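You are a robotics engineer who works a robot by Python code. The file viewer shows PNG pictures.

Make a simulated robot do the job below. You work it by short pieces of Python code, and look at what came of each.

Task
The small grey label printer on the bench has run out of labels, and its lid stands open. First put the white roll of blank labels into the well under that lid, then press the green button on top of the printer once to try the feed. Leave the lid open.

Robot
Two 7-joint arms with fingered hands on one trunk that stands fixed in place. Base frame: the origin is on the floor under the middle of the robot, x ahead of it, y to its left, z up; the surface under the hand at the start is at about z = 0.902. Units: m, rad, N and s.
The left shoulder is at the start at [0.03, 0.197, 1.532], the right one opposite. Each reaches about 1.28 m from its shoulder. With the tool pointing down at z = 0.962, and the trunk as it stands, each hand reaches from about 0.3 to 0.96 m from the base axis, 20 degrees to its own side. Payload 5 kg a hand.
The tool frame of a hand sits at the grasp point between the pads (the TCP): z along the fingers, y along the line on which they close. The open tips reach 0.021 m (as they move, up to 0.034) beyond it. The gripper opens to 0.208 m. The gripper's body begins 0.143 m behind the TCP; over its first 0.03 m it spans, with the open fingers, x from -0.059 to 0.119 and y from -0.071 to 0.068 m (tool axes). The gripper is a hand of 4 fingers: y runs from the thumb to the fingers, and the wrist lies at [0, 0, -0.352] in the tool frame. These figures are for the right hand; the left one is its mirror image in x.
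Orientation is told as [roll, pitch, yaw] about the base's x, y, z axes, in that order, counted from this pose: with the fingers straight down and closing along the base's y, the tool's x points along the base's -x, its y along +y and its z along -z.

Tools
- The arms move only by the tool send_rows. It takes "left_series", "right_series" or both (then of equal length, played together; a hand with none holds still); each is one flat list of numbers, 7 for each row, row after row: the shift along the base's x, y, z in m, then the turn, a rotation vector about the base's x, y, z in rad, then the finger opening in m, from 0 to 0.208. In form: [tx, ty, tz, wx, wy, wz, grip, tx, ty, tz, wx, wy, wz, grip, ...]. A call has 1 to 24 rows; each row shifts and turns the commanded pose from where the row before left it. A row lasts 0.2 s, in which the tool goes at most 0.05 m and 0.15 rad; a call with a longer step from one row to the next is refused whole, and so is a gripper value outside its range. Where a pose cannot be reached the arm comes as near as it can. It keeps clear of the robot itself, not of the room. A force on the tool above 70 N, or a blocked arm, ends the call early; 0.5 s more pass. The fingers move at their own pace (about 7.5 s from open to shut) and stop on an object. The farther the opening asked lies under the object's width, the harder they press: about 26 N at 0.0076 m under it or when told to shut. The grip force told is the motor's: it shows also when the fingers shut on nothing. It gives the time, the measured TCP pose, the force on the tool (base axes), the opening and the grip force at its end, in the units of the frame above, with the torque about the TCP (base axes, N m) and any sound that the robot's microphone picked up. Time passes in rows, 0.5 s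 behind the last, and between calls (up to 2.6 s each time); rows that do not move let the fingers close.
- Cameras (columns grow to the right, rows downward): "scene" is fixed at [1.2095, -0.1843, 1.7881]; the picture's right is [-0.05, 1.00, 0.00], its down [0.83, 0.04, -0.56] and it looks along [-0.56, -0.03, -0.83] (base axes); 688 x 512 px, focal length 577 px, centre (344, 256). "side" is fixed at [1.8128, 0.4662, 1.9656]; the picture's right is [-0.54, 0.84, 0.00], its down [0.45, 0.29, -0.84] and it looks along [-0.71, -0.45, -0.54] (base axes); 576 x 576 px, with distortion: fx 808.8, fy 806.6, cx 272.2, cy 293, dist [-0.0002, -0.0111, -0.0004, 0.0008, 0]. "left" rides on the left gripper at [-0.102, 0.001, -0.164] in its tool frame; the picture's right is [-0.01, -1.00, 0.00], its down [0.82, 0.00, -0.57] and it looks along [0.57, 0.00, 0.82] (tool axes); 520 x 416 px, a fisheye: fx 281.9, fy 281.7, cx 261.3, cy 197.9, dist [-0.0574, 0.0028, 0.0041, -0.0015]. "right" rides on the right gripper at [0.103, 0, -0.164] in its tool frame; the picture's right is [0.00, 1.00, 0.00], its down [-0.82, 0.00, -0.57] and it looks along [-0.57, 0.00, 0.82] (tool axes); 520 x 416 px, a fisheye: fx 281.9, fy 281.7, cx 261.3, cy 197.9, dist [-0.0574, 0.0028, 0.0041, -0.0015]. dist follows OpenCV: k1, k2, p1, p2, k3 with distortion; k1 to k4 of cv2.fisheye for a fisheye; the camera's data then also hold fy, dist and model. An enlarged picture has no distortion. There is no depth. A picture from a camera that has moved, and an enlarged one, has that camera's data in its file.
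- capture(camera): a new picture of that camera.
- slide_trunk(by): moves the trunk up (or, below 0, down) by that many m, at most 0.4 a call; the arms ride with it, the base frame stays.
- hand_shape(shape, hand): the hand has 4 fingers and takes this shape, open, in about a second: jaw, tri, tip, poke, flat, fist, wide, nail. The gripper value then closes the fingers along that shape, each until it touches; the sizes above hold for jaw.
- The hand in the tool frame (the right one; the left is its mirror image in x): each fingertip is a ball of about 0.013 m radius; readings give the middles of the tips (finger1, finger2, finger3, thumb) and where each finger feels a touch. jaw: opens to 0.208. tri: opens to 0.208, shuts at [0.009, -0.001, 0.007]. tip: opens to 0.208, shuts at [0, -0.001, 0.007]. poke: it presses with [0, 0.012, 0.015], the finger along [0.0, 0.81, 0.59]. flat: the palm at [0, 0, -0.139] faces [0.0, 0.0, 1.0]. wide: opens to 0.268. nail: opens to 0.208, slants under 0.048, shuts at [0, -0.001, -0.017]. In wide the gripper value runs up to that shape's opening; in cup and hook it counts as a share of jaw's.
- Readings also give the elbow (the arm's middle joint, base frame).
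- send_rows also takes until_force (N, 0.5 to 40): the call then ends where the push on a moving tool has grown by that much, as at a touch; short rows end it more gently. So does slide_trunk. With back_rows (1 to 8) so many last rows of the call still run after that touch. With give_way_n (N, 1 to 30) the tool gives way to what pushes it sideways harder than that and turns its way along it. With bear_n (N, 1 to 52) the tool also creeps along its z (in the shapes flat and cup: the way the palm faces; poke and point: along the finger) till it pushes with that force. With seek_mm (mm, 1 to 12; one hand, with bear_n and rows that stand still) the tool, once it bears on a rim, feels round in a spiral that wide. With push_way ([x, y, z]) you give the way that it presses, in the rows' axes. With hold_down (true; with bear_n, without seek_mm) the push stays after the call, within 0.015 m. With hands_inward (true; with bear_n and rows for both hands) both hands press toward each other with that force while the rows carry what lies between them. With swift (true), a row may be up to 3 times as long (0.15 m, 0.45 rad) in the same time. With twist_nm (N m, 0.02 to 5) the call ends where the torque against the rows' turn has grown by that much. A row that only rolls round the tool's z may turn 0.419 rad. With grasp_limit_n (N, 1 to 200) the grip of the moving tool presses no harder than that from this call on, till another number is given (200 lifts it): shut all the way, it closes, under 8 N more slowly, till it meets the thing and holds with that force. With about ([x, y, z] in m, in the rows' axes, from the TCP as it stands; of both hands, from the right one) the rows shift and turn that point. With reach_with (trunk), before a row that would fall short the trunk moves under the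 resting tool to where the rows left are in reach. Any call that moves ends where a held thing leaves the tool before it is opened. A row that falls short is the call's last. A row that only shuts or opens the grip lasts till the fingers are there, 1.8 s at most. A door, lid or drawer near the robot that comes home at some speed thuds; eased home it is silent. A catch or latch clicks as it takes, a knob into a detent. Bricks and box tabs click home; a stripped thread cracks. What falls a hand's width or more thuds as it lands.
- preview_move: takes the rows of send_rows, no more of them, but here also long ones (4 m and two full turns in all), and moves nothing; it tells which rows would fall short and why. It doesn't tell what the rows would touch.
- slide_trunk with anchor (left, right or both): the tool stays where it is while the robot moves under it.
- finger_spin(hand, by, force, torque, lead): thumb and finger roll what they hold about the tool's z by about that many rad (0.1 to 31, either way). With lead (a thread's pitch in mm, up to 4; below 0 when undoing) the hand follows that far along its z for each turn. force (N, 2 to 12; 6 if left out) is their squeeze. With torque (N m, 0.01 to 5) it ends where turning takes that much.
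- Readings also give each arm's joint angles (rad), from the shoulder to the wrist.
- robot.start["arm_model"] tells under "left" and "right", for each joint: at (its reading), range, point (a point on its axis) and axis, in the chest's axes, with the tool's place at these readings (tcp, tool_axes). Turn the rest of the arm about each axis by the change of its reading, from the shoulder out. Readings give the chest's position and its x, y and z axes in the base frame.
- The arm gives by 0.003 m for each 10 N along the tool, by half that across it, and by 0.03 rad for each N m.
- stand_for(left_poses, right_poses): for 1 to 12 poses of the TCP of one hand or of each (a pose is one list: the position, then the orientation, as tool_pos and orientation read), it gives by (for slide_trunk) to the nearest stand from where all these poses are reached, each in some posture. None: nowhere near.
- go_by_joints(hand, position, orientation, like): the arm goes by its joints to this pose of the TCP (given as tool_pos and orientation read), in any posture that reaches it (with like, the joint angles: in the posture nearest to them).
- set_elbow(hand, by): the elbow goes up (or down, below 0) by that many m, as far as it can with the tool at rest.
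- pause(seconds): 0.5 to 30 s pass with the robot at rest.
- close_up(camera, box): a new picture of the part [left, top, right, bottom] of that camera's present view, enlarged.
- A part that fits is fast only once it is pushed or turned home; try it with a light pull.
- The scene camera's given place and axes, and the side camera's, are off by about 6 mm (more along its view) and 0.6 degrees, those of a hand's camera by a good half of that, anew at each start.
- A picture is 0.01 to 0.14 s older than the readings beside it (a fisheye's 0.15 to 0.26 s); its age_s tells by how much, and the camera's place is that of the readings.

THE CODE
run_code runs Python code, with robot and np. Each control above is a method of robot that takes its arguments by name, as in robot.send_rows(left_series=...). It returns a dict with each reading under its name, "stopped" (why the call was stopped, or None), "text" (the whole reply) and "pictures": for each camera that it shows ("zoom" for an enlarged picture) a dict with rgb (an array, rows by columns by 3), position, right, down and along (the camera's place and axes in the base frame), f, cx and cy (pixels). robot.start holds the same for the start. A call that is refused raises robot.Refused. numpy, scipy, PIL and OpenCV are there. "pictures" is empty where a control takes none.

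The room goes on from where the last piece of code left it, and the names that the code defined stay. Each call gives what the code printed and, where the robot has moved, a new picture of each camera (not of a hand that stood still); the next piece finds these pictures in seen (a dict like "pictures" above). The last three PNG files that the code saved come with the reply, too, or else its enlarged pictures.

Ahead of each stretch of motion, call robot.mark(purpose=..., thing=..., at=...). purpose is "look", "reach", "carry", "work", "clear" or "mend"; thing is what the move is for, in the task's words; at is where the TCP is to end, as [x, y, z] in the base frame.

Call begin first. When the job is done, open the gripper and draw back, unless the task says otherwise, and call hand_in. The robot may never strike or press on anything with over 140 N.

Request:
begin()

```text
The code runs in /workdir/runs/start0.
t: 0.0
left_tool_pos: [0.6521, 0.0104, 1.3107]
left_orientation: [0.002, 0.002, 0.0]
left_ft_force: [0.0, 0.1, -0.3]
left_wrist_torque: [-0.04, -0.01, 0.03]
left_grip_width: 0.2077
left_grasp_force: 0.0
left_shape: jaw
left_fingertips: [[-0.0367, 0.1165, 0.0074], [0.0002, 0.1174, 0.0087], [0.0373, 0.1175, 0.0092], [-0.0006, -0.1195, 0.007]]
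left_joint angles: [-0.539, 0.661, -0.269, 1.747, -0.22, 0.873, 2.04]
left_elbow: [0.3156, 0.1695, 1.9176]
right_tool_pos: [0.5824, -0.4793, 1.2652]
right_orientation: [0.0, 0.002, 0.001]
right_ft_force: [-1.0, 0.6, -0.7]
right_wrist_torque: [-0.04, 0.0, 0.02]
right_grip_width: 0.2079
right_grasp_force: 0.0
right_shape: jaw
right_fingertips: [[0.0378, 0.1159, 0.0088], [0.0005, 0.1161, 0.0084], [-0.0367, 0.1155, 0.0089], [-0.0002, -0.1188, 0.0064]]
right_joint angles: [0.408, 0.394, 0.007, 1.857, -0.457, 0.799, -1.667]
right_elbow: [0.2342, -0.4281, 1.9034]
trunk travel left (down, up): [-0.384, 0.106]
chest position: [0.0066, -0.0014, 1.529]
chest axes: [[1.0, 0.0004, -0.0037], [-0.0004, 1.0, 0.0016], [0.0037, -0.0016, 1.0]]
at 0 s; pictures: scene, right, left, side
```

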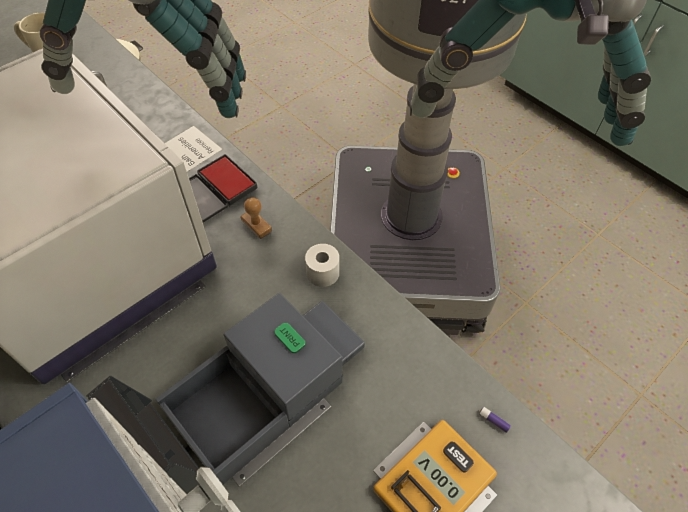

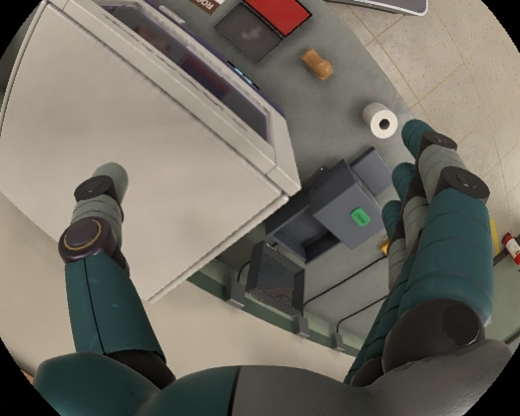

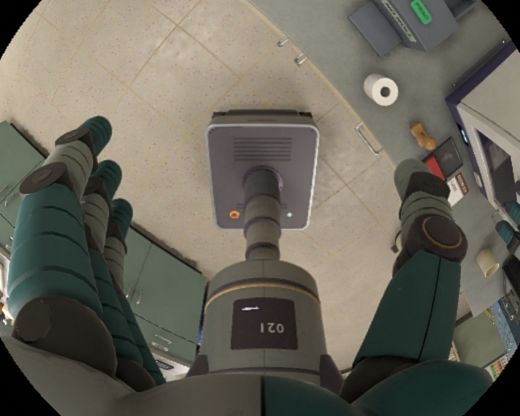

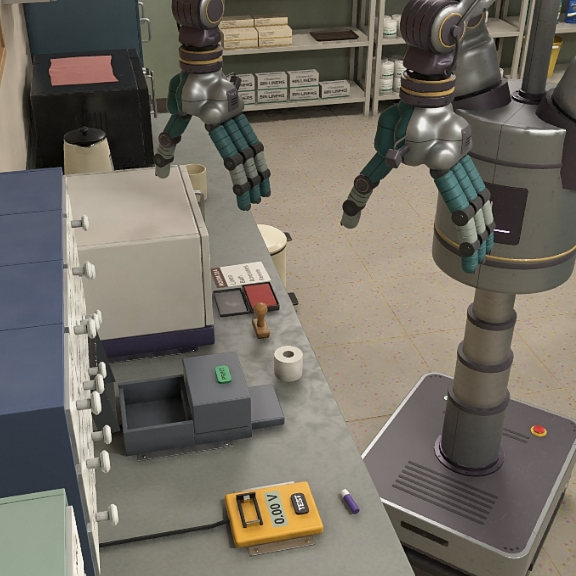

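```python
import numpy as np, cv2
from PIL import Image
print(robot.start.keys())
for k,p in robot.start['pictures'].items():
    print(k,{a:b for a,b in p.items() if a!='rgb'})
z1=robot.close_up(camera='scene',box=[130,220,390,500])
z2=robot.close_up(camera='side',box=[80,310,330,490])
z3=robot.close_up(camera='right',box=[220,80,430,330])
for z in (z1,z2,z3):
    print({a:b for a,b in z['pictures']['zoom'].items() if a!='rgb'}, z['pictures']['zoom']['rgb'].shape)
print(robot.start['arm_model'])
```

```text
dict_keys(['stopped', 'text', 't', 'left_tool_pos', 'left_orientation', 'left_ft_force', 'left_wrist_torque', 'left_grip_width', 'left_grasp_force', 'left_shape', 'left_fingertips', 'left_joint angles', 'left_elbow', 'right_tool_pos', 'right_orientation', 'right_ft_force', 'right_wrist_torque', 'right_grip_width', 'right_grasp_force', 'right_shape', 'right_fingertips', 'right_joint angles', 'right_elbow', 'trunk travel left (down, up)', 'chest position', 'chest axes', 'pictures', 'arm_model'])
scene {'position': array([ 1.2095, -0.1843,  1.7881]), 'right': array([-0.0461,  0.9989,  0.    ]), 'down': array([ 0.8269,  0.0382, -0.5611]), 'along': array([-0.5605, -0.0259, -0.8278]), 'f': 576.9, 'cx': 344.0, 'cy': 256.0, 'age_s': 0.113}
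right {'position': array([ 0.479 , -0.4782,  1.4292]), 'right': array([ 3.5e-03,  1.0e+00, -4.0e-04]), 'down': array([ 0.8208, -0.0027,  0.5713]), 'along': array([ 0.5713, -0.0023, -0.8207]), 'f': 281.9, 'cx': 261.3, 'cy': 197.9, 'fy': 281.7, 'dist': array([-0.0574,  0.0028,  0.0041, -0.0015]), 'model': 'fisheye', 'age_s': 0.22}
left {'position': array([0.7558, 0.0114, 1.4745]), 'right': array([ 0.0061, -1.    , -0.0013]), 'down': array([-0.82  , -0.0057,  0.5723]), 'along': array([-0.5723, -0.0024, -0.82  ]), 'f': 281.9, 'cx': 261.3, 'cy': 197.9, 'fy': 281.7, 'dist': array([-0.0574,  0.0028,  0.0041, -0.0015]), 'model': 'fisheye', 'age_s': 0.228}
side {'position': array([1.8128, 0.4662, 1.9656]), 'right': array([-0.5358,  0.8443,  0.    ]), 'down': array([ 0.4537,  0.2879, -0.8434]), 'along': array([-0.7121, -0.4519, -0.5373]), 'f': 808.8, 'cx': 272.2, 'cy': 293.0, 'fy': 806.6, 'dist': array([-0.0002, -0.0111, -0.0004,  0.0008,  0.    ]), 'model': 'radial', 'age_s': 0.125}
{'position': array([ 1.2095, -0.1843,  1.7881]), 'right': array([-0.0461,  0.9989,  0.    ]), 'down': array([ 0.8269,  0.0382, -0.5611]), 'along': array([-0.5605, -0.0259, -0.8278]), 'f': 1054.9, 'cx': 497.6, 'cy': 65.8, 'age_s': 0.113} (512, 688, 3)
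{'position': array([1.8128, 0.4662, 1.9656]), 'right': array([-0.5358,  0.8443,  0.    ]), 'down': array([ 0.4537,  0.2879, -0.8434]), 'along': array([-0.7121, -0.4519, -0.5373]), 'f': 1861.4, 'cx': 442.8, 'cy': 40.8, 'age_s': 0.125} (576, 576, 3)
{'position': array([ 0.479 , -0.4782,  1.4292]), 'right': array([ 3.5e-03,  1.0e+00, -4.0e-04]), 'down': array([ 0.8208, -0.0027,  0.5713]), 'along': array([ 0.5713, -0.0023, -0.8207]), 'f': 449.9, 'cx': 118.8, 'cy': 241.6, 'age_s': 0.22} (520, 520, 3)
{'left': {'at': [-0.54, 0.66061, -0.26878, 1.74638, -0.22061, 0.87301, 2.03977], 'range': [[-2.25147, 2.25147], [-1.46608, 2.05949], [-2.56563, 2.56563], [0.03491, 2.56563], [-2.86234, 2.86234], [-2.00713, 2.00713], [-3.00197, 3.00197]], 'point': [[0.0249, 0.138, -0.1656], [0.0243, 0.1993, 0.0015], [0.0993, 0.1958, 0.1238], [0.3086, 0.1723, 0.3877], [0.434, 0.1195, 0.33], [0.6405, 0.0151, 0.1386], [0.6409, 0.0149, 0.0686]], 'axis': [[-0.0035, 0.3444, 0.9388], [0.5152, 0.8053, -0.2935], [-0.5231, 0.0242, -0.8519], [0.3164, 0.9337, -0.1677], [-0.6878, 0.3476, 0.6374], [0.4517, 0.8922, 0.0009], [-0.0064, 0.0023, 1.0]], 'slides': [False, False, False, False, False, False, False], 'tcp': [0.6428, 0.0143, -0.2135], 'tool_axes': [[-1.0, -0.0003, -0.0064], [-0.0003, 1.0, -0.0022], [0.0064, -0.0023, -1.0]]}, 'right': {'at': [0.40771, 0.3941, 0.00628, 1.8579, -0.45815, 0.79919, -1.66627], 'range': [[-2.25147, 2.25147], [-1.46608, 2.05949], [-2.56563, 2.56563], [0.03491, 2.56563], [-2.86234, 2.86234], [-2.00713, 2.00713], [-3.00197, 3.00197]], 'point': [[0.0249, -0.1337, -0.1652], [0.0243, -0.1945, 0.0021], [0.0744, -0.2602, 0.1194], [0.2281, -0.4227, 0.3724], [0.3544, -0.454, 0.3024], [0.5701, -0.4748, 0.0945], [0.5706, -0.4749, 0.0245]], 'axis': [[0.0035, 0.3414, -0.9399], [0.3954, 0.8629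, 0.3149], [0.3494, -0.4584, 0.8172], [0.3901, 0.8642, 0.3179], [0.7181, -0.0694, -0.6924], [0.0949, 0.9955, -0.0013], [0.0065, -0.0019, -1.0]], 'slides': [False, False, False, False, False, False, False], 'tcp': [0.5724, -0.4755, -0.2577], 'tool_axes': [[-1.0, -0.0004, -0.0065], [-0.0003, 1.0, -0.0019], [0.0065, -0.0019, -1.0]]}}
at 0 s; pictures: 002_zoom.png, 003_zoom.png, 004_zoom.png
```

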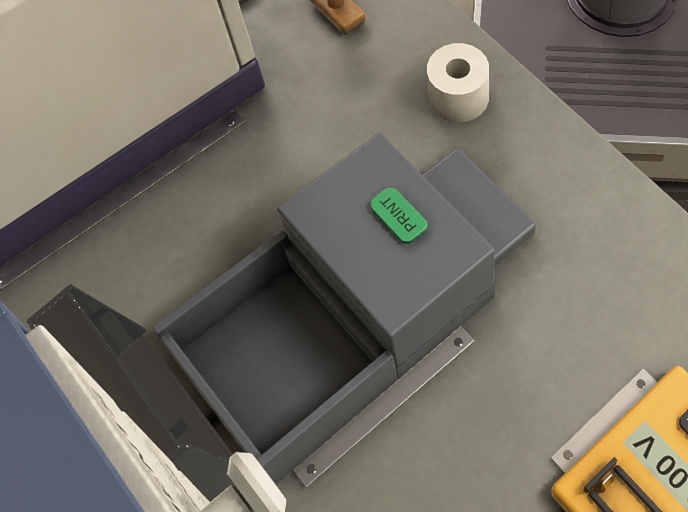

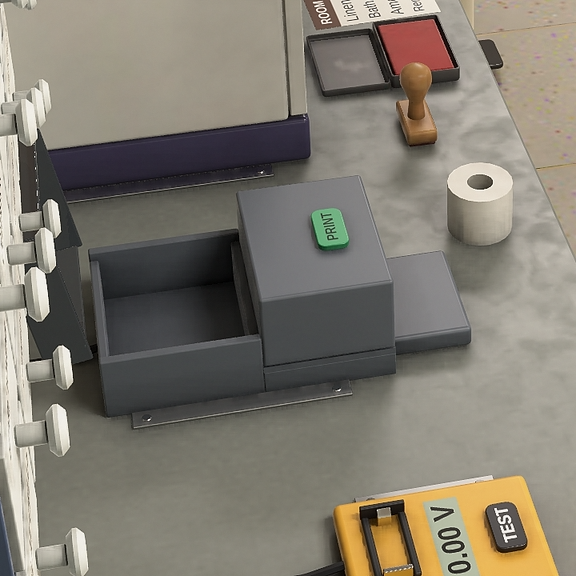

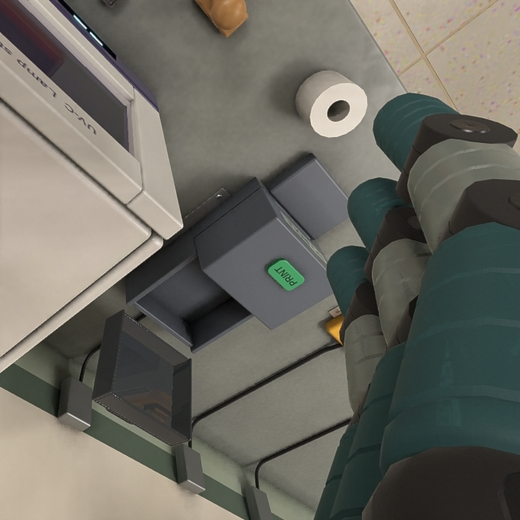

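```python
Z1=z1['pictures']['zoom'];Z2=z2['pictures']['zoom'];Z3=z3['pictures']['zoom']
def ray(p,u,v):
    m=p.get('model')
    if m=='fisheye':
        K=np.array([[p['f'],0,p['cx']],[0,p['fy'],p['cy']],[0,0,1.]])
        xy=cv2.fisheye.undistortPoints(np.array([[[u,v]]],float),K,np.array(p['dist']))[0,0]
    elif m=='radial':
        K=np.array([[p['f'],0,p['cx']],[0,p['fy'],p['cy']],[0,0,1.]])
        xy=cv2.undistortPoints(np.array([[[u,v]]],float),K,np.array(p['dist']))[0,0]
    else:
        xy=np.array([(u-p['cx'])/p['f'],(v-p['cy'])/p.get('fy',p['f'])])
    d=xy[0]*p['right']+xy[1]*p['down']+p['along']
    return np.array(p['position']),d/np.linalg.norm(d)
def onz(p,u,v,z):
    o,d=ray(p,u,v); return o+d*(z-o[2])/d[2]
def tri(*obs):
    A=np.zeros((3,3));b=np.zeros(3);rs=[]
    for p,u,v in obs:
        o,d=ray(p,u,v);M=np.eye(3)-np.outer(d,d);A+=M;b+=M@o;rs.append((o,M))
    x=np.linalg.solve(A,b)
    return x.round(4),[round(float(np.linalg.norm(M@(x-o))),4) for o,M in rs]
def proj(p,X):
    X=np.atleast_2d(np.array(X,float))-p['position']
    c=np.stack([X@p['right'],X@p['down'],X@p['along']],1)
    m=p.get('model')
    K=np.array([[p['f'],0,p['cx']],[0,p.get('fy',p['f']),p['cy']],[0,0,1.]])
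    if m=='fisheye':
        return cv2.fisheye.projectPoints(c[None],np.zeros(3),np.zeros(3),K,np.array(p['dist']))[0][0]
    d=np.array(p['dist']) if m=='radial' else np.zeros(5)
    return cv2.projectPoints(c,np.zeros(3),np.zeros(3),K,d)[0][:,0]
z4=robot.close_up(camera='left',box=[330,0,480,140]);Z4=z4['pictures']['zoom']
print('roll',tri((Z1,457.5,67.5),(Z2,479.5,181.5),(Z3,338,110)))
print('btn',tri((Z1,399,214),(Z2,331,226.5),(Z3,286,274)))
print('top far-left', tri((Z1,381,133),(Z2,358,175),(Z3,275,205)))
print('top c2', tri((Z1,277,208),(Z2,237,191),(Z3,201,268)))
print('top c3', tri((Z1,392,335),(Z2,260,300),(Z3,271,329)))
print('top c4', tri((Z1,495,253),(Z2,393,282)))
print('well rear a', tri((Z1,156,330),(Z2,89,250),(Z3,130,302)))
print('well rear b', tri((Z1,262,467),(Z2,99,362),(Z3,192,350)))
print('well front b', tri((Z1,396,359),(Z2,262,342)))
print('well front a', tri((Z1,283,233),(Z2,238,229)))
z5=robot.close_up(camera='scene',box=[290,230,360,300]);Z5=z5['pictures']['zoom']
z6=robot.close_up(camera='side',box=[0,140,290,576]);Z6=z6['pictures']['zoom']
```

```text
roll (array([ 0.6413, -0.2425,  0.9435]), [0.0068, 0.0049, 0.0029])
btn (array([ 0.8256, -0.2769,  0.999 ]), [0.0065, 0.0053, 0.0024])
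top far-left (array([ 0.7393, -0.3048,  0.9846]), [0.0047, 0.0011, 0.0036])
top c2 (array([ 0.8217, -0.3799,  0.9921]), [0.0066, 0.0056, 0.0021])
top c3 (array([ 0.9267, -0.274 ,  0.993 ]), [0.0054, 0.0045, 0.0021])
top c4 (array([ 0.8462, -0.2003,  0.9826]), [0.0046, 0.0046])
well rear a (array([ 0.9163, -0.4686,  0.9526]), [0.0086, 0.0042, 0.0047])
well rear b (array([ 1.0182, -0.368 ,  0.9501]), [0.0052, 0.0038, 0.0018])
well front b (array([ 0.9249, -0.2773,  0.941 ]), [0.0047, 0.0047])
well front a (array([ 0.8154, -0.3878,  0.9379]), [0.0055, 0.0055])
at 0 s; pictures: 005_zoom.png, 006_zoom.png, 007_zoom.png
```

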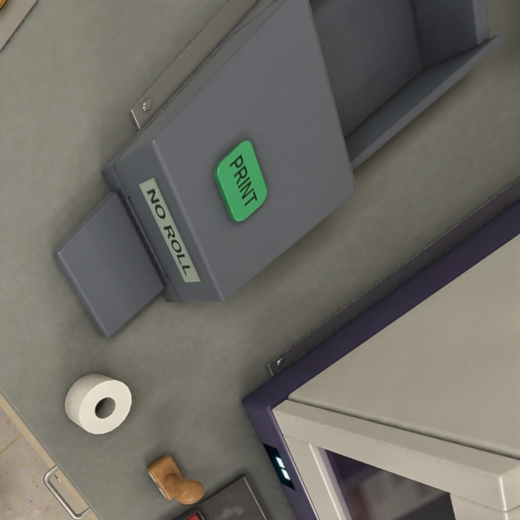

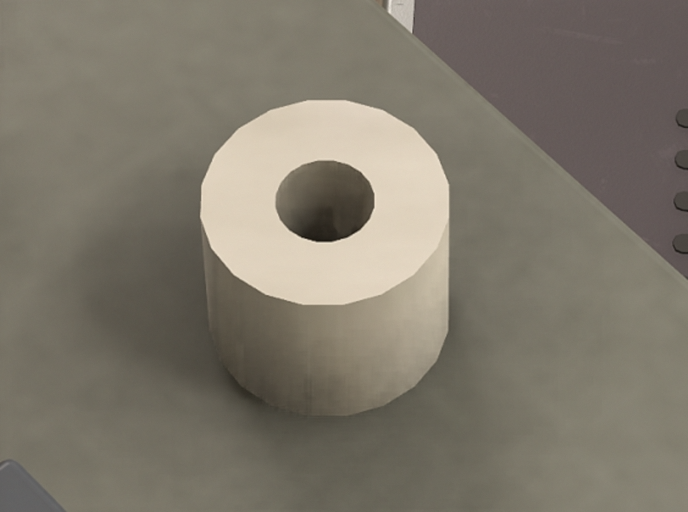

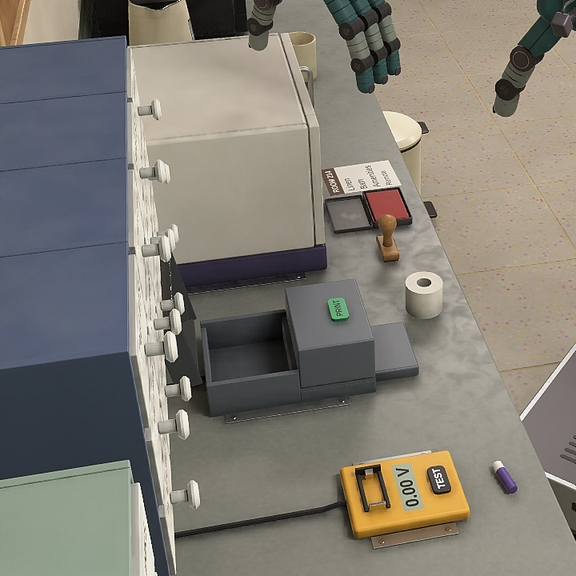

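```python
S=robot.start['pictures']
for k in S:
    Image.fromarray(S[k]['rgb']).resize((S[k]['rgb'].shape[1]*2,S[k]['rgb'].shape[0]*2),Image.LANCZOS).save(f'big_{k}.png')
z7=robot.close_up(camera='scene',box=[0,330,260,512]);Z7=z7['pictures']['zoom']
Image.fromarray(Z7['rgb']).save('z7.png')
```

```text
at 0 s; pictures: big_left.png, big_side.png, z7.png
```

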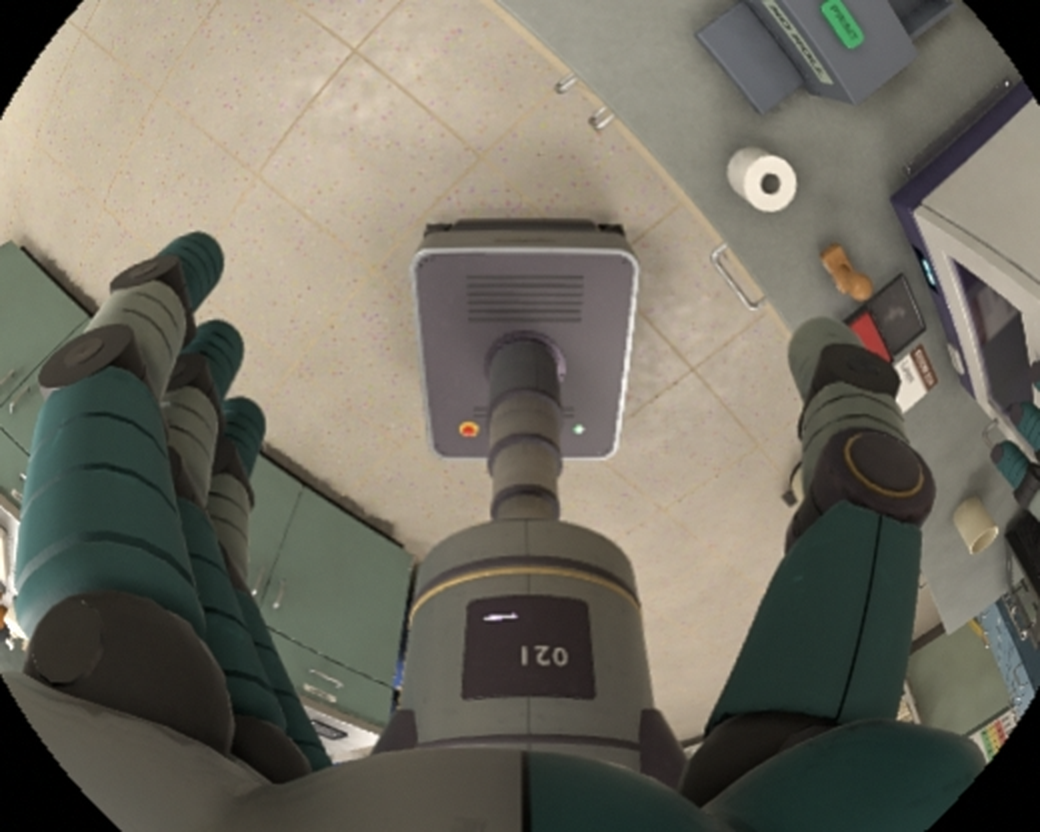

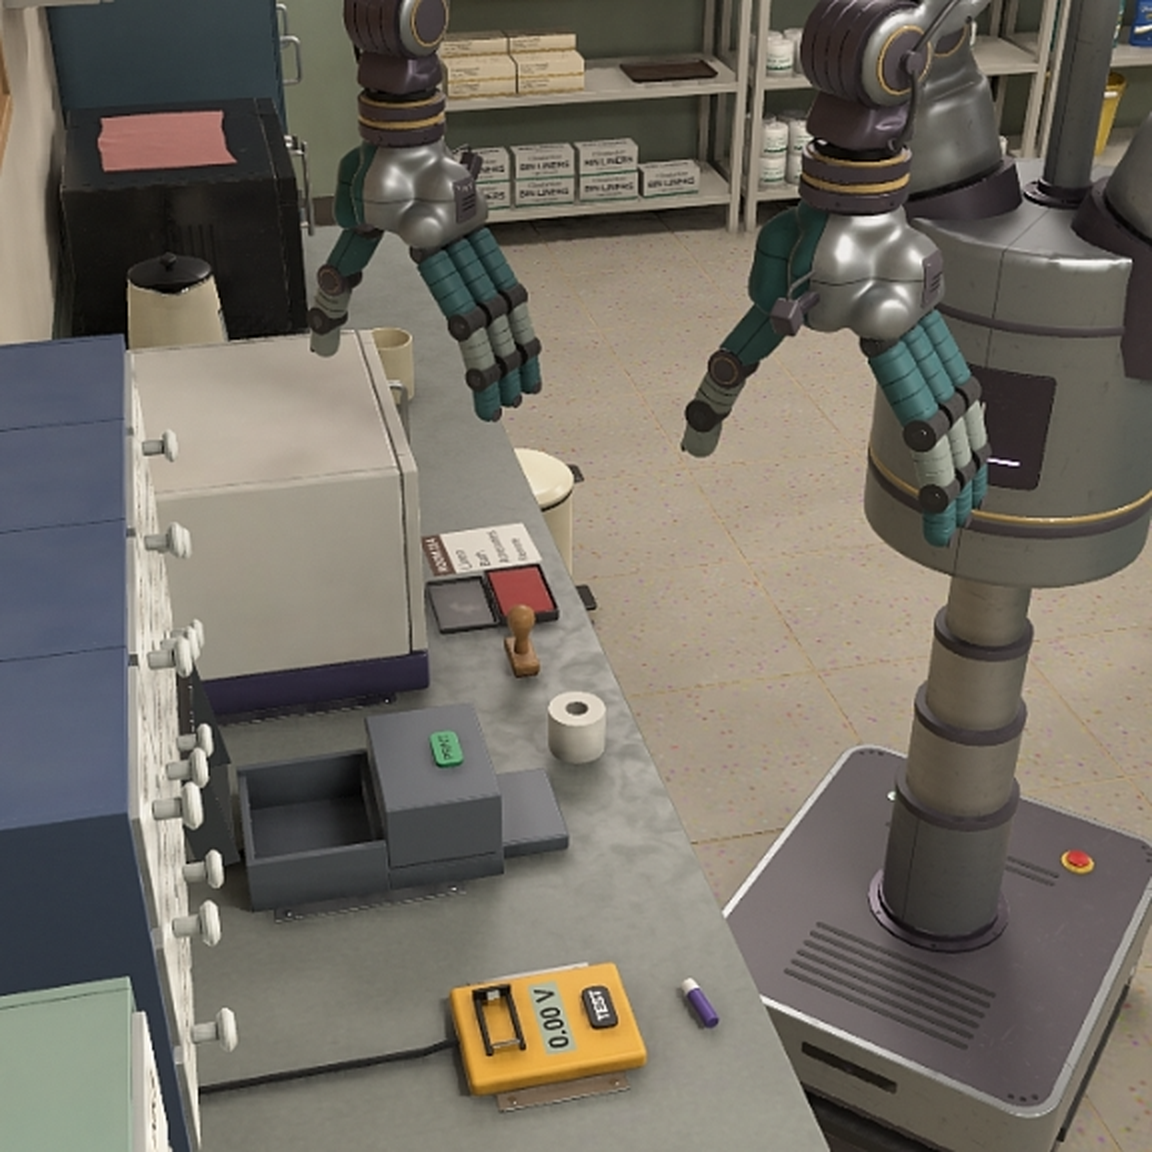

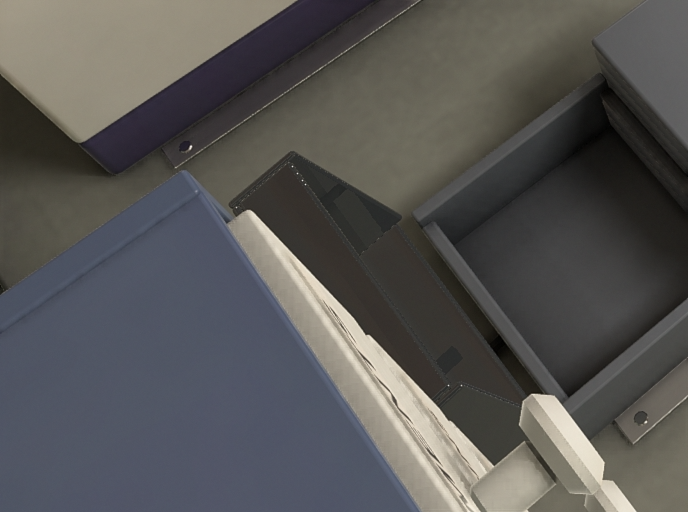

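View /workdir/runs/start0/big_scene.png

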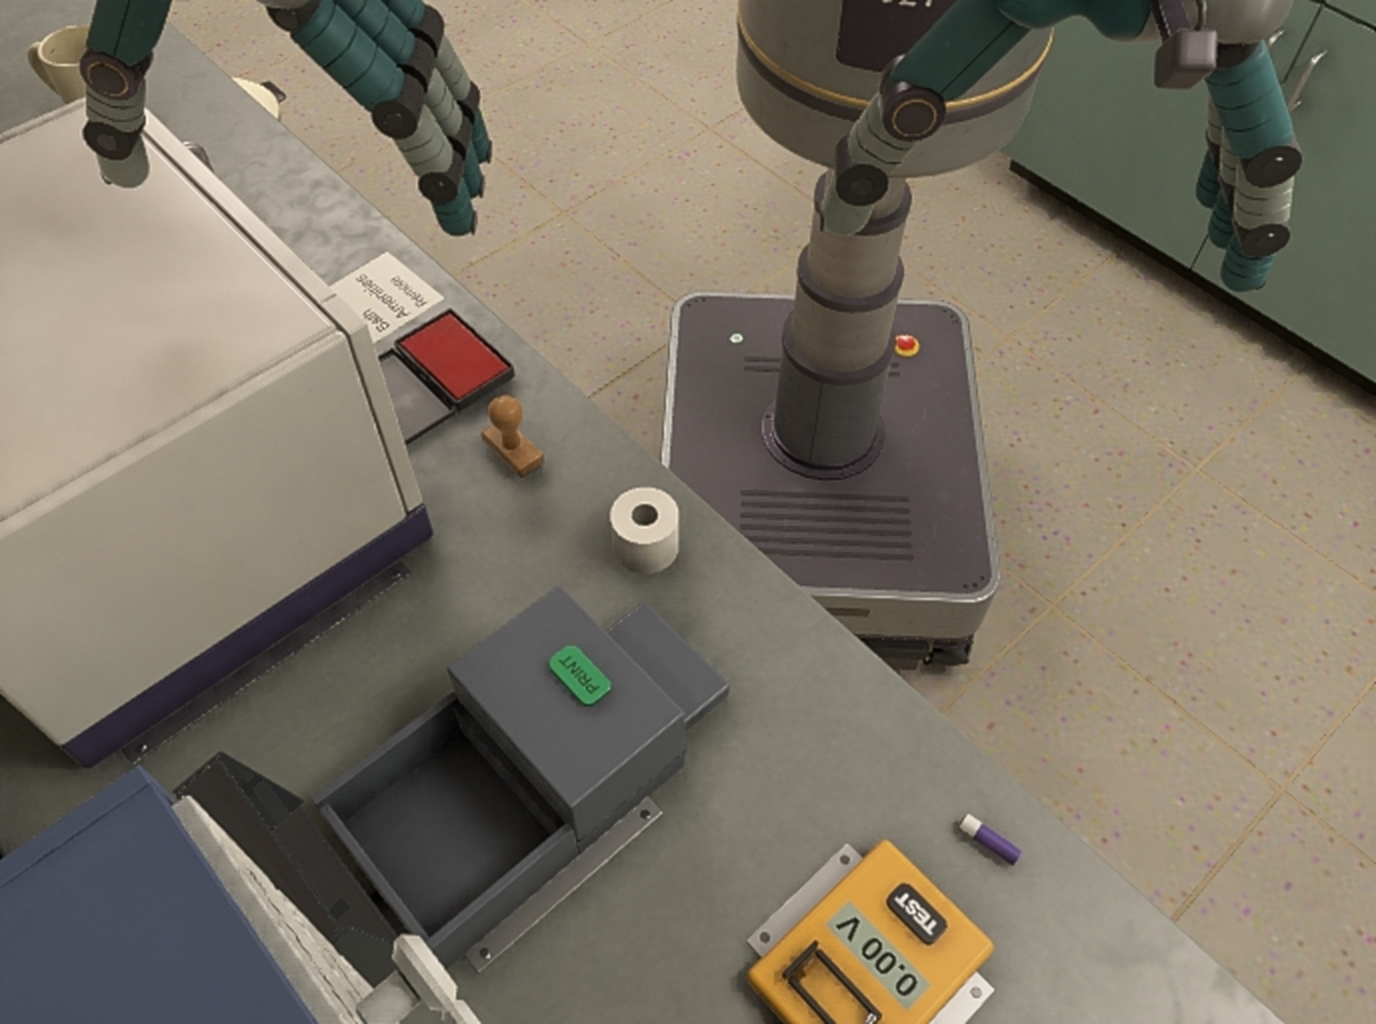

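View /workdir/runs/start0/big_right.png

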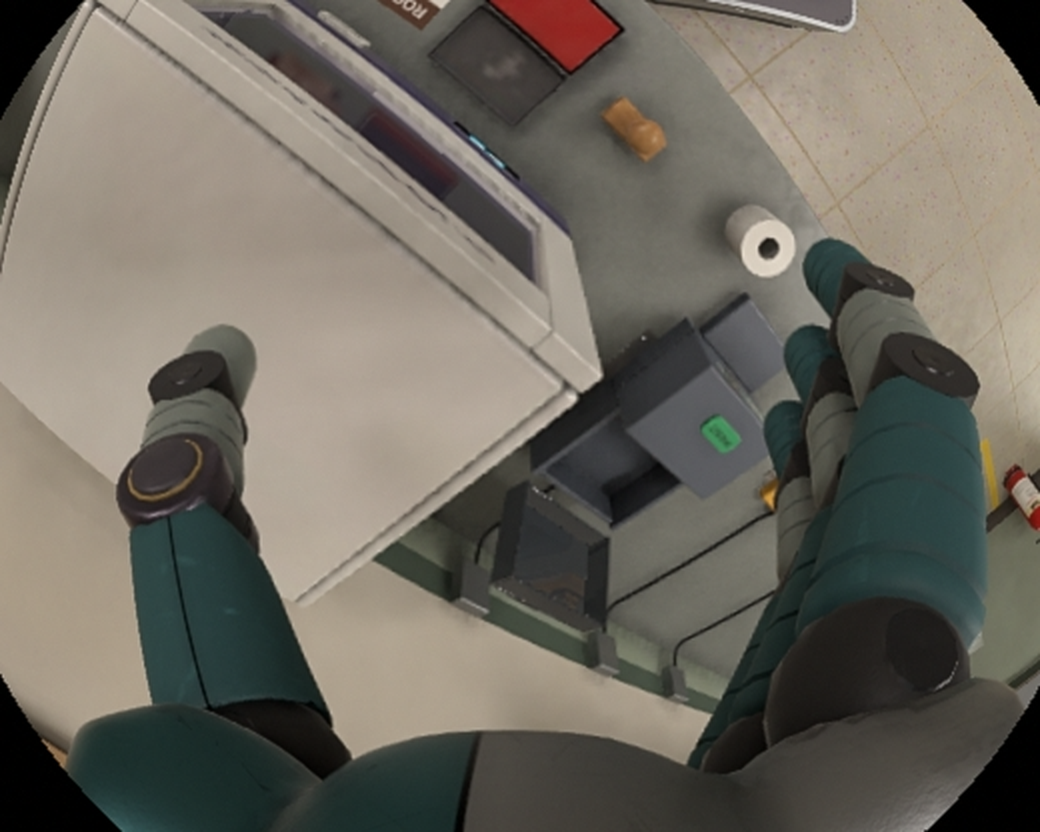

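```python
from scipy.optimize import least_squares
from scipy.spatial.transform import Rotation as Rot
for p,n in ((Z1,'scene'),(Z2,'side'),(Z3,'right'),(Z4,'left'),(Z5,'scene'),(Z6,'side'),(Z7,'scene')): p['cam']=n
for k in S: S[k]['cam']=k
def B(k,u,v): return (S[k],u/2-.25,v/2-.25)
OBS={
'roll':[(Z1,457.5,67.5),(Z2,479.5,181.5),(Z3,338,110),(Z4,104.5,407)],
'btn':[(Z1,399,214),(Z2,331,226.5),(Z3,286,274),(Z4,243,180)],
'c1':[(Z1,381,133),(Z2,358,175),(Z4,222,300)],
'c2':[(Z1,277,208),(Z2,237,191),(Z3,201,268),(Z4,356,188)],
'c3':[(Z1,392,335),(Z2,260,300),(Z3,271,329)],
'c4':[(Z1,495,253),(Z2,393,282),(Z4,153,140)],
's1':[(Z1,458,342),(Z2,338,391),(Z4,147,105)],
's2':[(Z1,312,469),(Z2,147,419)],
's3':[(Z1,231,121),(Z2,258,171),(Z4,279,362)],
't1':[(Z1,459,149),(Z2,443,251),(Z3,312,152),(Z4,107,338)],
't2':[(Z1,535,226),(Z2,470,329),(Z4,55,254)],
'wa':[(Z1,156,330),(Z2,89,250),(Z3,128,302),(Z4,502,37)],
'wb':[(Z1,262,467),(Z2,99,362),(Z3,192,350)],
'wfb':[(Z1,396,359),(Z2,262,342)],
'wfa':[(Z1,283,233),(Z2,238,229)],
'cabtop':[B('scene',140,768),B('side',125,335)],
'uvtop':[B('scene',362,322),B('side',416,468),B('right',600,378)],
'stamp':[B('scene',505,410),B('side',520,618),B('right',649,136),B('left',860,287)],
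'lidtop':[(Z7,292,152),(Z3,93,399)],
}
cams=['scene','side','right','left']
def corr(p,c):
    q=dict(p);R=Rot.from_rotvec(c[3:]).as_matrix()
    q['position']=p['position']+c[:3]
    for a in('right','down','along'):q[a]=R@p[a]
    return q
names=list(OBS)
def res(x):
    C=x[:24].reshape(4,6);P=x[24:].reshape(-1,3);r=[]
    for n,X in zip(names,P):
        for p,u,v in OBS[n]:
            q=corr(p,C[cams.index(p['cam'])]); s=1.5 if p.get('model') is None and p is not S['scene'] else 0.8
            r+=list((proj(q,X)[0]-[u,v])/s)
    for i,c in enumerate(C):
        k=1 if i<2 else .55
        r+=list(c[:3]/(.005*k))+list(c[3:]/(.008*k))
    for n in('s1','s2','s3'): r.append((P[names.index(n)][2]-.906)/.002)
    return np.array(r)
x0=np.r_[np.zeros(24),np.concatenate([tri(*OBS[n])[0] for n in names])]
sol=least_squares(res,x0,loss='soft_l1',x_scale=.01)
C=sol.x[:24].reshape(4,6);P=dict(zip(names,sol.x[24:].reshape(-1,3)))
np.set_printoptions(suppress=True,precision=4,linewidth=150)
print(C)
for n in names: print(n,P[n],[np.round(proj(corr(p,C[cams.index(p['cam'])]),P[n])[0]-[u,v],1).tolist() for p,u,v in OBS[n]])
def cc(p): return corr(p,C[cams.index(p['cam'])])
```

```text
[[-0.0001  0.0006  0.0013  0.0092  0.0003 -0.0021]
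 [ 0.0013 -0.0013  0.0005 -0.0063 -0.0001 -0.0022]
 [ 0.0023  0.0017  0.0018  0.0023 -0.0124  0.0039]
 [-0.0033 -0.0014 -0.0006 -0.0021  0.0041 -0.0017]]
roll [ 0.6475 -0.2389  0.9535] [[0.3, 0.4], [0.0, -0.4], [0.1, -0.5], [0.3, -0.3]]
btn [ 0.8314 -0.2728  1.01  ] [[0.8, 0.4], [-1.2, -0.5], [-0.3, 0.5], [-0.4, 0.5]]
c1 [ 0.7517 -0.2979  1.0026] [[-0.7, 0.2], [1.5, 0.1], [0.3, -0.1]]
c2 [ 0.8276 -0.3745  1.0032] [[0.7, 0.4], [-1.1, 0.2], [0.6, 0.6], [0.4, 1.4]]
c3 [ 0.9312 -0.2697  1.0042] [[-0.1, 1.1], [0.7, -0.8], [-0.2, -0.4]]
c4 [ 0.8561 -0.1943  1.0014] [[-0.3, -1.9], [-0.7, 0.4], [-0.9, -0.6]]
s1 [ 0.8991 -0.2227  0.9053] [[0.7, 0.5], [-1.0, -1.1], [-0.5, 0.1]]
s2 [ 1.0087 -0.3333  0.9059] [[0.2, -0.1], [-0.3, -0.0]]
s3 [ 0.6898 -0.4593  0.906 ] [[-1.0, 0.7], [2.2, -0.2], [0.2, -0.1]]
t1 [ 0.7144 -0.2362  0.9174] [[-2.2, -1.2], [-0.1, 1.7], [1.2, 1.0], [-0.3, 0.3]]
t2 [ 0.7908 -0.1601  0.9181] [[0.0, -1.6], [0.7, 1.4], [1.7, -0.5]]
wa [ 0.9208 -0.4639  0.9642] [[0.4, -0.2], [0.0, 0.3], [-1.0, 0.6], [0.0, 0.0]]
wb [ 1.0224 -0.3622  0.9634] [[-1.2, 0.3], [1.8, 0.2], [0.0, 0.5]]
wfb [ 0.9348 -0.269   0.9622] [[0.2, -0.2], [-0.3, 0.1]]
wfa [ 0.83   -0.3754  0.963 ] [[0.9, -0.9], [-1.6, 0.4]]
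cabtop [ 1.1126 -0.3148  1.5298] [[-0.0, 0.0], [0.1, -0.0]]
uvtop [ 0.6465 -0.4351  1.1831] [[0.4, -0.0], [-0.5, -0.1], [-0.1, -0.0]]
stamp [ 0.5484 -0.3724  0.9667] [[0.5, 0.5], [0.6, -0.7], [-0.5, -0.0], [0.3, -0.2]]
lidtop [ 0.9418 -0.4819  1.1056] [[-0.7, -0.0], [20.6, -0.6]]
at 0 s; pictures: none, as the robot has not moved
```

```python
U=np.array([1,-1,0])/2**.5;V=np.array([1,1,0])/2**.5
def uv(X): return np.array([X@U,X@V,X[2]])
def xyz(u,v,z): return u*U+v*V+np.array([0,0,z])
for n in names: print(n,uv(P[n]))
c1,c2,c3,c4,c7,c5=cc(Z1),cc(Z2),cc(Z3),cc(Z4),cc(Z7),cc(Z5)
print('floor corner rear-left',[uv(tri((c7,452,243),(c2,104,299))[0])])
print('floor corner front-left',tri((c1,291,268),(c2,234,281)),uv(tri((c1,291,268),(c2,234,281))[0]))
print('floor corner rear-right',uv(onz(c3,191,318,0.91)))
print('floor left edge',[uv(onz(c2,170,289,z)) for z in (.905,.91,.915,.92)])
print('floor rear-left by left cam',[uv(onz(c4,421,68,z)) for z in (.905,.91,.915,.92)])
print('rim inner',uv(onz(c7,435,223,.963)),uv(onz(c7,566,400,.963)),uv(onz(c1,388,351,.963)))
print('lid',tri((c7,292,152),(c3,106,317)),tri((c7,230,206),(c3,93,399)),tri((c7,292,165),(c3,106,404)),tri((c7,402,218),(c3,124,311)))
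print('lid2',tri((c7,292,152),(c3,106,404)),tri((c7,458,384),(c3,191,440)),tri((c7,458,384),(c2,81,243)))
print('roll d',np.linalg.norm(onz(c5,201,200,.9535)-onz(c5,449,200,.9535)),onz(c5,325,201,.9535),onz(c5,328,416,.902))
W=xyz(.914,.395,.96);print(W)
yaw=-np.pi/4
print(robot.stand_for(right_poses=[[.6475,-.239,.95,0,0,yaw],[*W,0,0,yaw],[W[0],W[1],1.08,0,0,yaw],[.831,-.273,1.02,0,0,yaw]])['text'])
p0=np.array(robot.start['right_tool_pos'])
rows=[*(np.array([.6475,-.239,1.2])-p0),0,0,yaw,.1, 0,0,-.25,0,0,0,.1, 0,0,.13,0,0,0,.1, W[0]-.6475,W[1]+.239,0,0,0,0,.1, 0,0,-.12,0,0,0,.1]
print(robot.preview_move(right_series=rows)['text'])
z8=robot.close_up(camera='right',box=[230,215,330,325]);Z8=z8['pictures']['zoom'];Z8['cam']='right'
z9=robot.close_up(camera='side',box=[80,330,210,460]);Z9=z9['pictures']['zoom'];Z9['cam']='side'
```

```text
roll [0.6267 0.2889 0.9535]
btn [0.7808 0.395  1.01  ]
c1 [0.7422 0.3209 1.0026]
c2 [0.85   0.3204 1.0032]
c3 [0.8492 0.4678 1.0042]
c4 [0.7428 0.4679 1.0014]
s1 [0.7932 0.4783 0.9053]
s2 [0.9489 0.4776 0.9059]
s3 [0.8126 0.1629 0.906 ]
t1 [0.6722 0.3382 0.9174]
t2 [0.6724 0.4459 0.9181]
wa [0.9792 0.3231 0.9642]
wb [0.9791 0.4668 0.9634]
wfb [0.8512 0.4707 0.9622]
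wfa [0.8523 0.3215 0.963 ]
cabtop [1.0093 0.5641 1.5298]
uvtop [0.7648 0.1494 1.1831]
stamp [0.651  0.1244 0.9667]
lidtop [1.0067 0.3252 1.1056]
floor corner rear-left [array([0.9721, 0.3242, 0.9097])]
floor corner front-left (array([ 0.8405, -0.3749,  0.9125]), [0.0007, 0.0007]) [0.8594 0.3292 0.9125]
floor corner rear-right [0.9647 0.458  0.91  ]
floor left edge [array([0.9144, 0.3181, 0.905 ]), array([0.9146, 0.3242, 0.91  ]), array([0.9148, 0.3303, 0.915 ]), array([0.915 , 0.3363, 0.92  ])]
floor rear-left by left cam [array([0.9785, 0.3263, 0.905 ]), array([0.9746, 0.3281, 0.91  ]), array([0.9706, 0.33  , 0.915 ]), array([0.9666, 0.3319, 0.92  ])]
rim inner [0.9736 0.3325 0.963 ] [0.9751 0.4597 0.963 ] [0.8521 0.4617 0.963 ]
lid (array([ 0.9048, -0.5054,  1.0165]), [0.0144, 0.0144]) (array([ 0.9642, -0.5086,  1.0913]), [0.001, 0.001]) (array([ 0.9487, -0.4857,  1.1059]), [0.0057, 0.0057]) (array([ 0.926 , -0.468 ,  0.9756]), [0.0002, 0.0002])
lid2 (array([ 0.9437, -0.4857,  1.1095]), [0.0055, 0.0055]) (array([ 1.0419, -0.3814,  1.0995]), [0.0015, 0.0015]) (array([ 1.0277, -0.3796,  1.0778]), [0.0133, 0.0133])
roll d 0.059206430333205495 [ 0.6482 -0.2385  0.9535] [ 0.677 -0.237  0.902]
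[ 0.9256 -0.367   0.96  ]
by: None
right hand would fall short: row 5 (row 5: the arm is stretched; short by 0.05 m and 0.0 rad; the last pose is in reach with the trunk moved by -0.05 m; with reach_with the robot looks for a place from which the rows are in reach)
right fingertips at the last pose, as now bent (base frame): [[0.98, -0.258, 0.953], [1.006, -0.284, 0.953], [1.032, -0.31, 0.953], [0.84, -0.45, 0.956]]
at 0 s; pictures: scene, side, 011_zoom.png, 012_zoom.png
```

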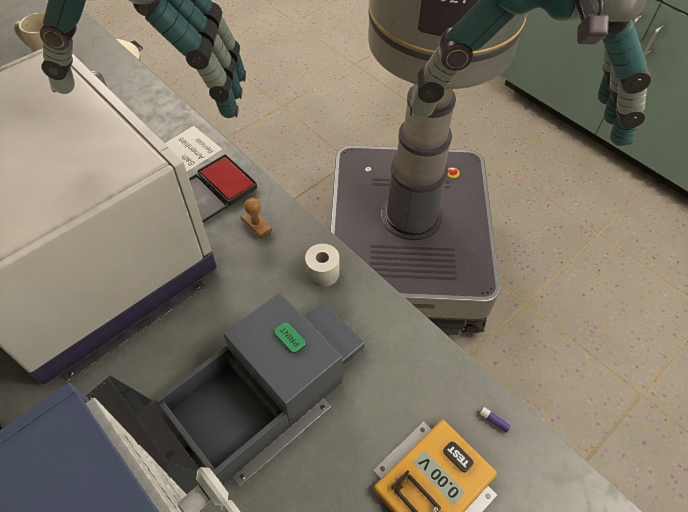

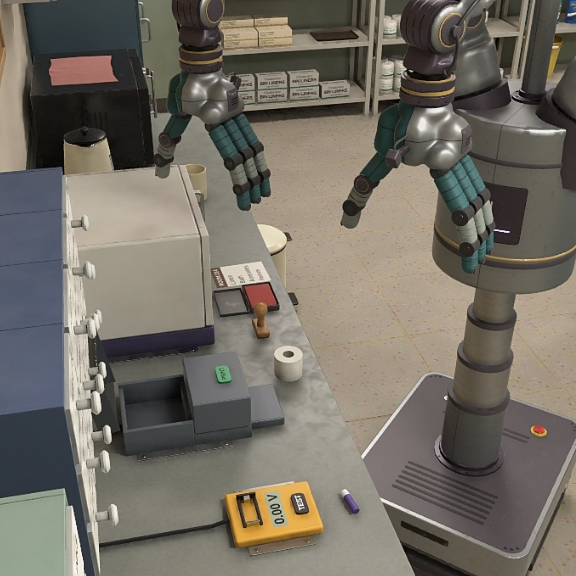

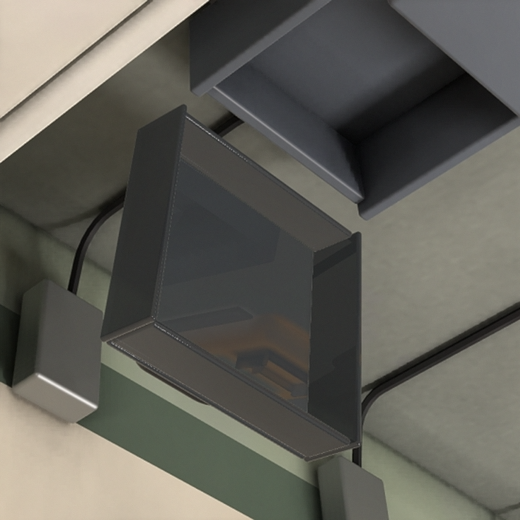

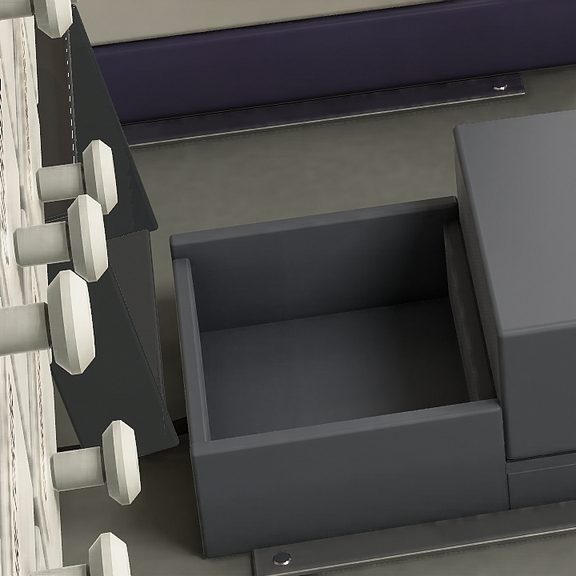

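```python
R0=np.diag([-1.,1,-1])
def Rlean(th): return Rot.from_rotvec(-V*th)*Rot.from_rotvec([0,0,yaw])
for deg in (8,12,15):
    Rr=Rlean(np.radians(deg)); print(deg,(Rr.as_matrix()@R0).T, Rr.as_euler('xyz'))
    W=xyz(.928,.395,.955)
    rows=[*(np.array([.6475,-.239,1.2])-p0),*Rr.as_rotvec(),.1, 0,0,-.25,0,0,0,.1, 0,0,.13,0,0,0,.1, W[0]-.6475,W[1]+.239,0,0,0,0,.1, 0,0,-.135,0,0,0,.1]
    print(robot.preview_move(right_series=rows)['text'])
    print(robot.stand_for(right_poses=[[*W,*Rr.as_euler('xyz')]])['text'])
```

```text
8 [[-0.7002  0.7002 -0.1392]
 [ 0.7071  0.7071  0.    ]
 [ 0.0984 -0.0984 -0.9903]] [-0.     -0.1396 -0.7854]
every row is in reach
right fingertips at the last pose, as now bent (base frame): [[0.991, -0.269, 0.933], [1.017, -0.295, 0.938], [1.042, -0.321, 0.943], [0.85, -0.461, 0.941]]
by: None
12 [[-0.6917  0.6917 -0.2079]
 [ 0.7071  0.7071 -0.    ]
 [ 0.147  -0.147  -0.9781]] [-0.     -0.2094 -0.7854]
every row is in reach
right fingertips at the last pose, as now bent (base frame): [[0.991, -0.27, 0.93], [1.017, -0.295, 0.938], [1.043, -0.321, 0.946], [0.85, -0.461, 0.941]]
by: -0.2
15 [[-0.683   0.683  -0.2588]
 [ 0.7071  0.7071  0.    ]
 [ 0.183  -0.183  -0.9659]] [ 0.     -0.2618 -0.7854]
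every row is in reach
right fingertips at the last pose, as now bent (base frame): [[0.992, -0.27, 0.929], [1.017, -0.295, 0.938], [1.043, -0.321, 0.948], [0.851, -0.461, 0.941]]
by: -0.2
at 0 s; pictures: scene, side
```

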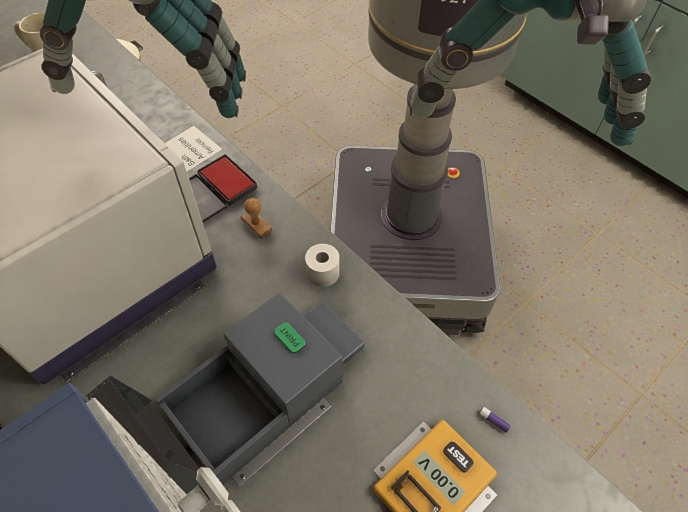

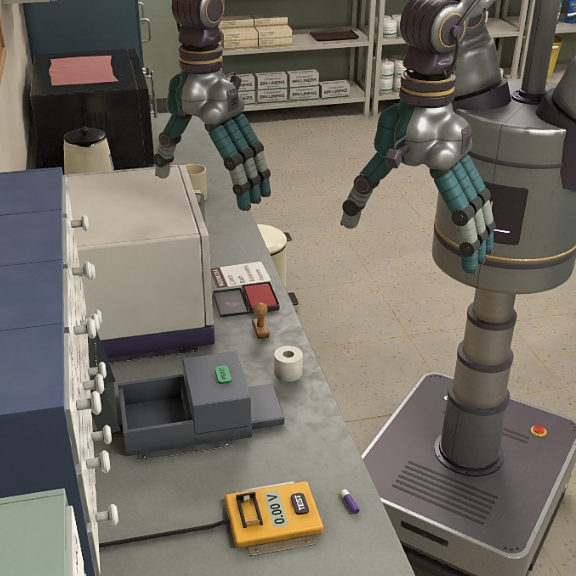

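```python
from scipy.spatial.transform import Slerp
RG=Rlean(np.radians(12)); AX=RG.as_matrix()@R0
W=xyz(.95,.395,.94)
rows=[*(np.array([.6475,-.239,1.2])-p0),*RG.as_rotvec(),.1, 0,0,-.25,0,0,0,.1, 0,0,.13,0,0,0,.1, W[0]-.6475,W[1]+.239,0,0,0,0,.1, 0,0,-.14,0,0,0,.1]
print(robot.preview_move(right_series=rows)['text'])
roll=np.array([.6478,-.2388,.9535])
robot.mark(purpose='reach',thing='white roll of blank labels',at=[.652,-.243,.953])
r=robot.hand_shape(shape='tri',hand='right');print(r['text'])
def bez(cp,n,ease=True):
    cp=np.array(cp,float);t=np.linspace(0,1,400)
    from math import comb
    k=len(cp)-1
    pts=sum(comb(k,i)*((1-t)**(k-i)*t**i)[:,None]*cp[i] for i in range(k+1))
    s=np.r_[0,np.cumsum(np.linalg.norm(np.diff(pts,axis=0),axis=1))];s/=s[-1]
    q=np.linspace(0,1,n+1)
    if ease:q=.35*q+.65*(3*q*q-2*q**3)
    return np.stack([np.interp(q,s,pts[:,i]) for i in range(3)],1),q
def mkrows(pts,rots,grips):
    out=[]
    for i in range(1,len(pts)):
        out+=[*(pts[i]-pts[i-1]),*(rots[i]*rots[i-1].inv()).as_rotvec(),grips[i]]
    return [float(a) for a in out]
pc=np.array(r['right_tool_pos']);Rc=Rot.from_euler('xyz',r['right_orientation'])
pre=xyz(.622,.289,1.025)
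pts,q=bez([pc,xyz(.62,.19,1.265),xyz(.60,.289,1.19),pre],20)
rots=Slerp([0,1],Rot.concatenate([Rc,RG]))(np.clip(q/.85,0,1))
ft=np.array(r['right_fingertips'])
for p,R in zip(pts,rots):
    T=p+ft@(R.as_matrix()@R0).T
    print(uv(p),'thumb',uv(T[3]),'d left thumb',np.linalg.norm(T-[.652,-.11,1.303],axis=1).min().round(3))
rows=mkrows(pts,rots,[.095]*21)
print(robot.preview_move(right_series=rows)['text'])
```

```text
every row is in reach
right fingertips at the last pose, as now bent (base frame): [[1.007, -0.285, 0.925], [1.033, -0.311, 0.933], [1.058, -0.336, 0.941], [0.866, -0.476, 0.936]]
t: 0.9
left_tool_pos: [0.6518, 0.0104, 1.3105]
left_orientation: [0.002, 0.002, 0.0]
left_ft_force: [0.1, -0.2, 0.5]
left_wrist_torque: [0.0, 0.01, 0.0]
left_grip_width: 0.2077
left_grasp_force: 0.0
left_shape: jaw
left_fingertips: [[-0.0367, 0.1165, 0.0074], [0.0002, 0.1174, 0.0087], [0.0373, 0.1175, 0.0092], [-0.0006, -0.1195, 0.007]]
left_joint angles: [-0.539, 0.661, -0.269, 1.745, -0.22, 0.874, 2.04]
left_elbow: [0.3156, 0.1695, 1.9176]
right_tool_pos: [0.5819, -0.4794, 1.2651]
right_orientation: [0.0, 0.002, 0.001]
right_ft_force: [-0.4, 0.1, -0.3]
right_wrist_torque: [0.0, 0.02, 0.0]
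right_grip_width: 0.2079
right_grasp_force: 0.0
right_shape: tri
right_fingertips: [[0.0378, 0.1159, 0.0088], [0.0005, 0.1161, 0.0084], [-0.0372, 0.1622, -0.0187], [0.0, -0.1196, 0.0064]]
right_joint angles: [0.408, 0.394, 0.007, 1.857, -0.457, 0.799, -1.669]
right_elbow: [0.2342, -0.4281, 1.9034]
trunk travel left (down, up): [-0.384, 0.106]
chest position: [0.0066, -0.0014, 1.529]
chest axes: [[1.0, 0.0, -0.0037], [0.0, 1.0, 0.0016], [0.0037, -0.0016, 1.0]]
[0.7505 0.0725 1.2651] thumb [ 0.8351 -0.012   1.2587] d left thumb 0.211
[0.7437 0.0786 1.265 ] thumb [ 0.8267 -0.0076  1.2589] d left thumb 0.202
[0.7345 0.0873 1.2647] thumb [ 0.815  -0.0012  1.2589] d left thumb 0.19
[0.7232 0.0983 1.2638] thumb [0.8005 0.007  1.2584] d left thumb 0.176
[0.7102 0.1117 1.2622] thumb [0.7837 0.0172 1.2571] d left thumb 0.159
[0.6961 0.127  1.2593] thumb [0.7651 0.0292 1.2546] d left thumb 0.141
[0.6815 0.1442 1.2547] thumb [0.7454 0.043  1.2504] d left thumb 0.123
[0.6669 0.1629 1.248 ] thumb [0.7251 0.0583 1.2439] d left thumb 0.108
[0.6531 0.1826 1.2385] thumb [0.7052 0.0748 1.2346] d left thumb 0.097
[0.6408 0.2025 1.2259] thumb [0.6864 0.0918 1.2221] d left thumb 0.095
[0.6305 0.2217 1.2099] thumb [0.6694 0.1085 1.206 ] d left thumb 0.103
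[0.6229 0.2392 1.1908] thumb [0.6548 0.1238 1.1867] d left thumb 0.12
[0.6178 0.254  1.1693] thumb [0.6428 0.137  1.1649] d left thumb 0.142
[0.6151 0.2658 1.1465] thumb [0.6334 0.1476 1.1417] d left thumb 0.166
[0.6143 0.2747 1.1236] thumb [0.626  0.1556 1.1183] d left thumb 0.19
[0.6148 0.2808 1.1014] thumb [0.6203 0.1613 1.0955] d left thumb 0.213
[0.616  0.2848 1.0807] thumb [0.6173 0.1652 1.0745] d left thumb 0.234
[0.6176 0.2872 1.0623] thumb [0.6189 0.1676 1.056 ] d left thumb 0.251
[0.6193 0.2884 1.0466] thumb [0.6206 0.1688 1.0403] d left thumb 0.265
[0.6208 0.2889 1.034 ] thumb [0.6222 0.1693 1.0277] d left thumb 0.277
[0.622 0.289 1.025] thumb [0.6233 0.1694 1.0187] d left thumb 0.285
every row is in reach
right fingertips at the last pose, as now bent (base frame): [[0.7, -0.128, 1.011], [0.726, -0.154, 1.018], [0.78, -0.143, 1.052], [0.559, -0.32, 1.021]]
at 1 s; pictures: scene, side
```

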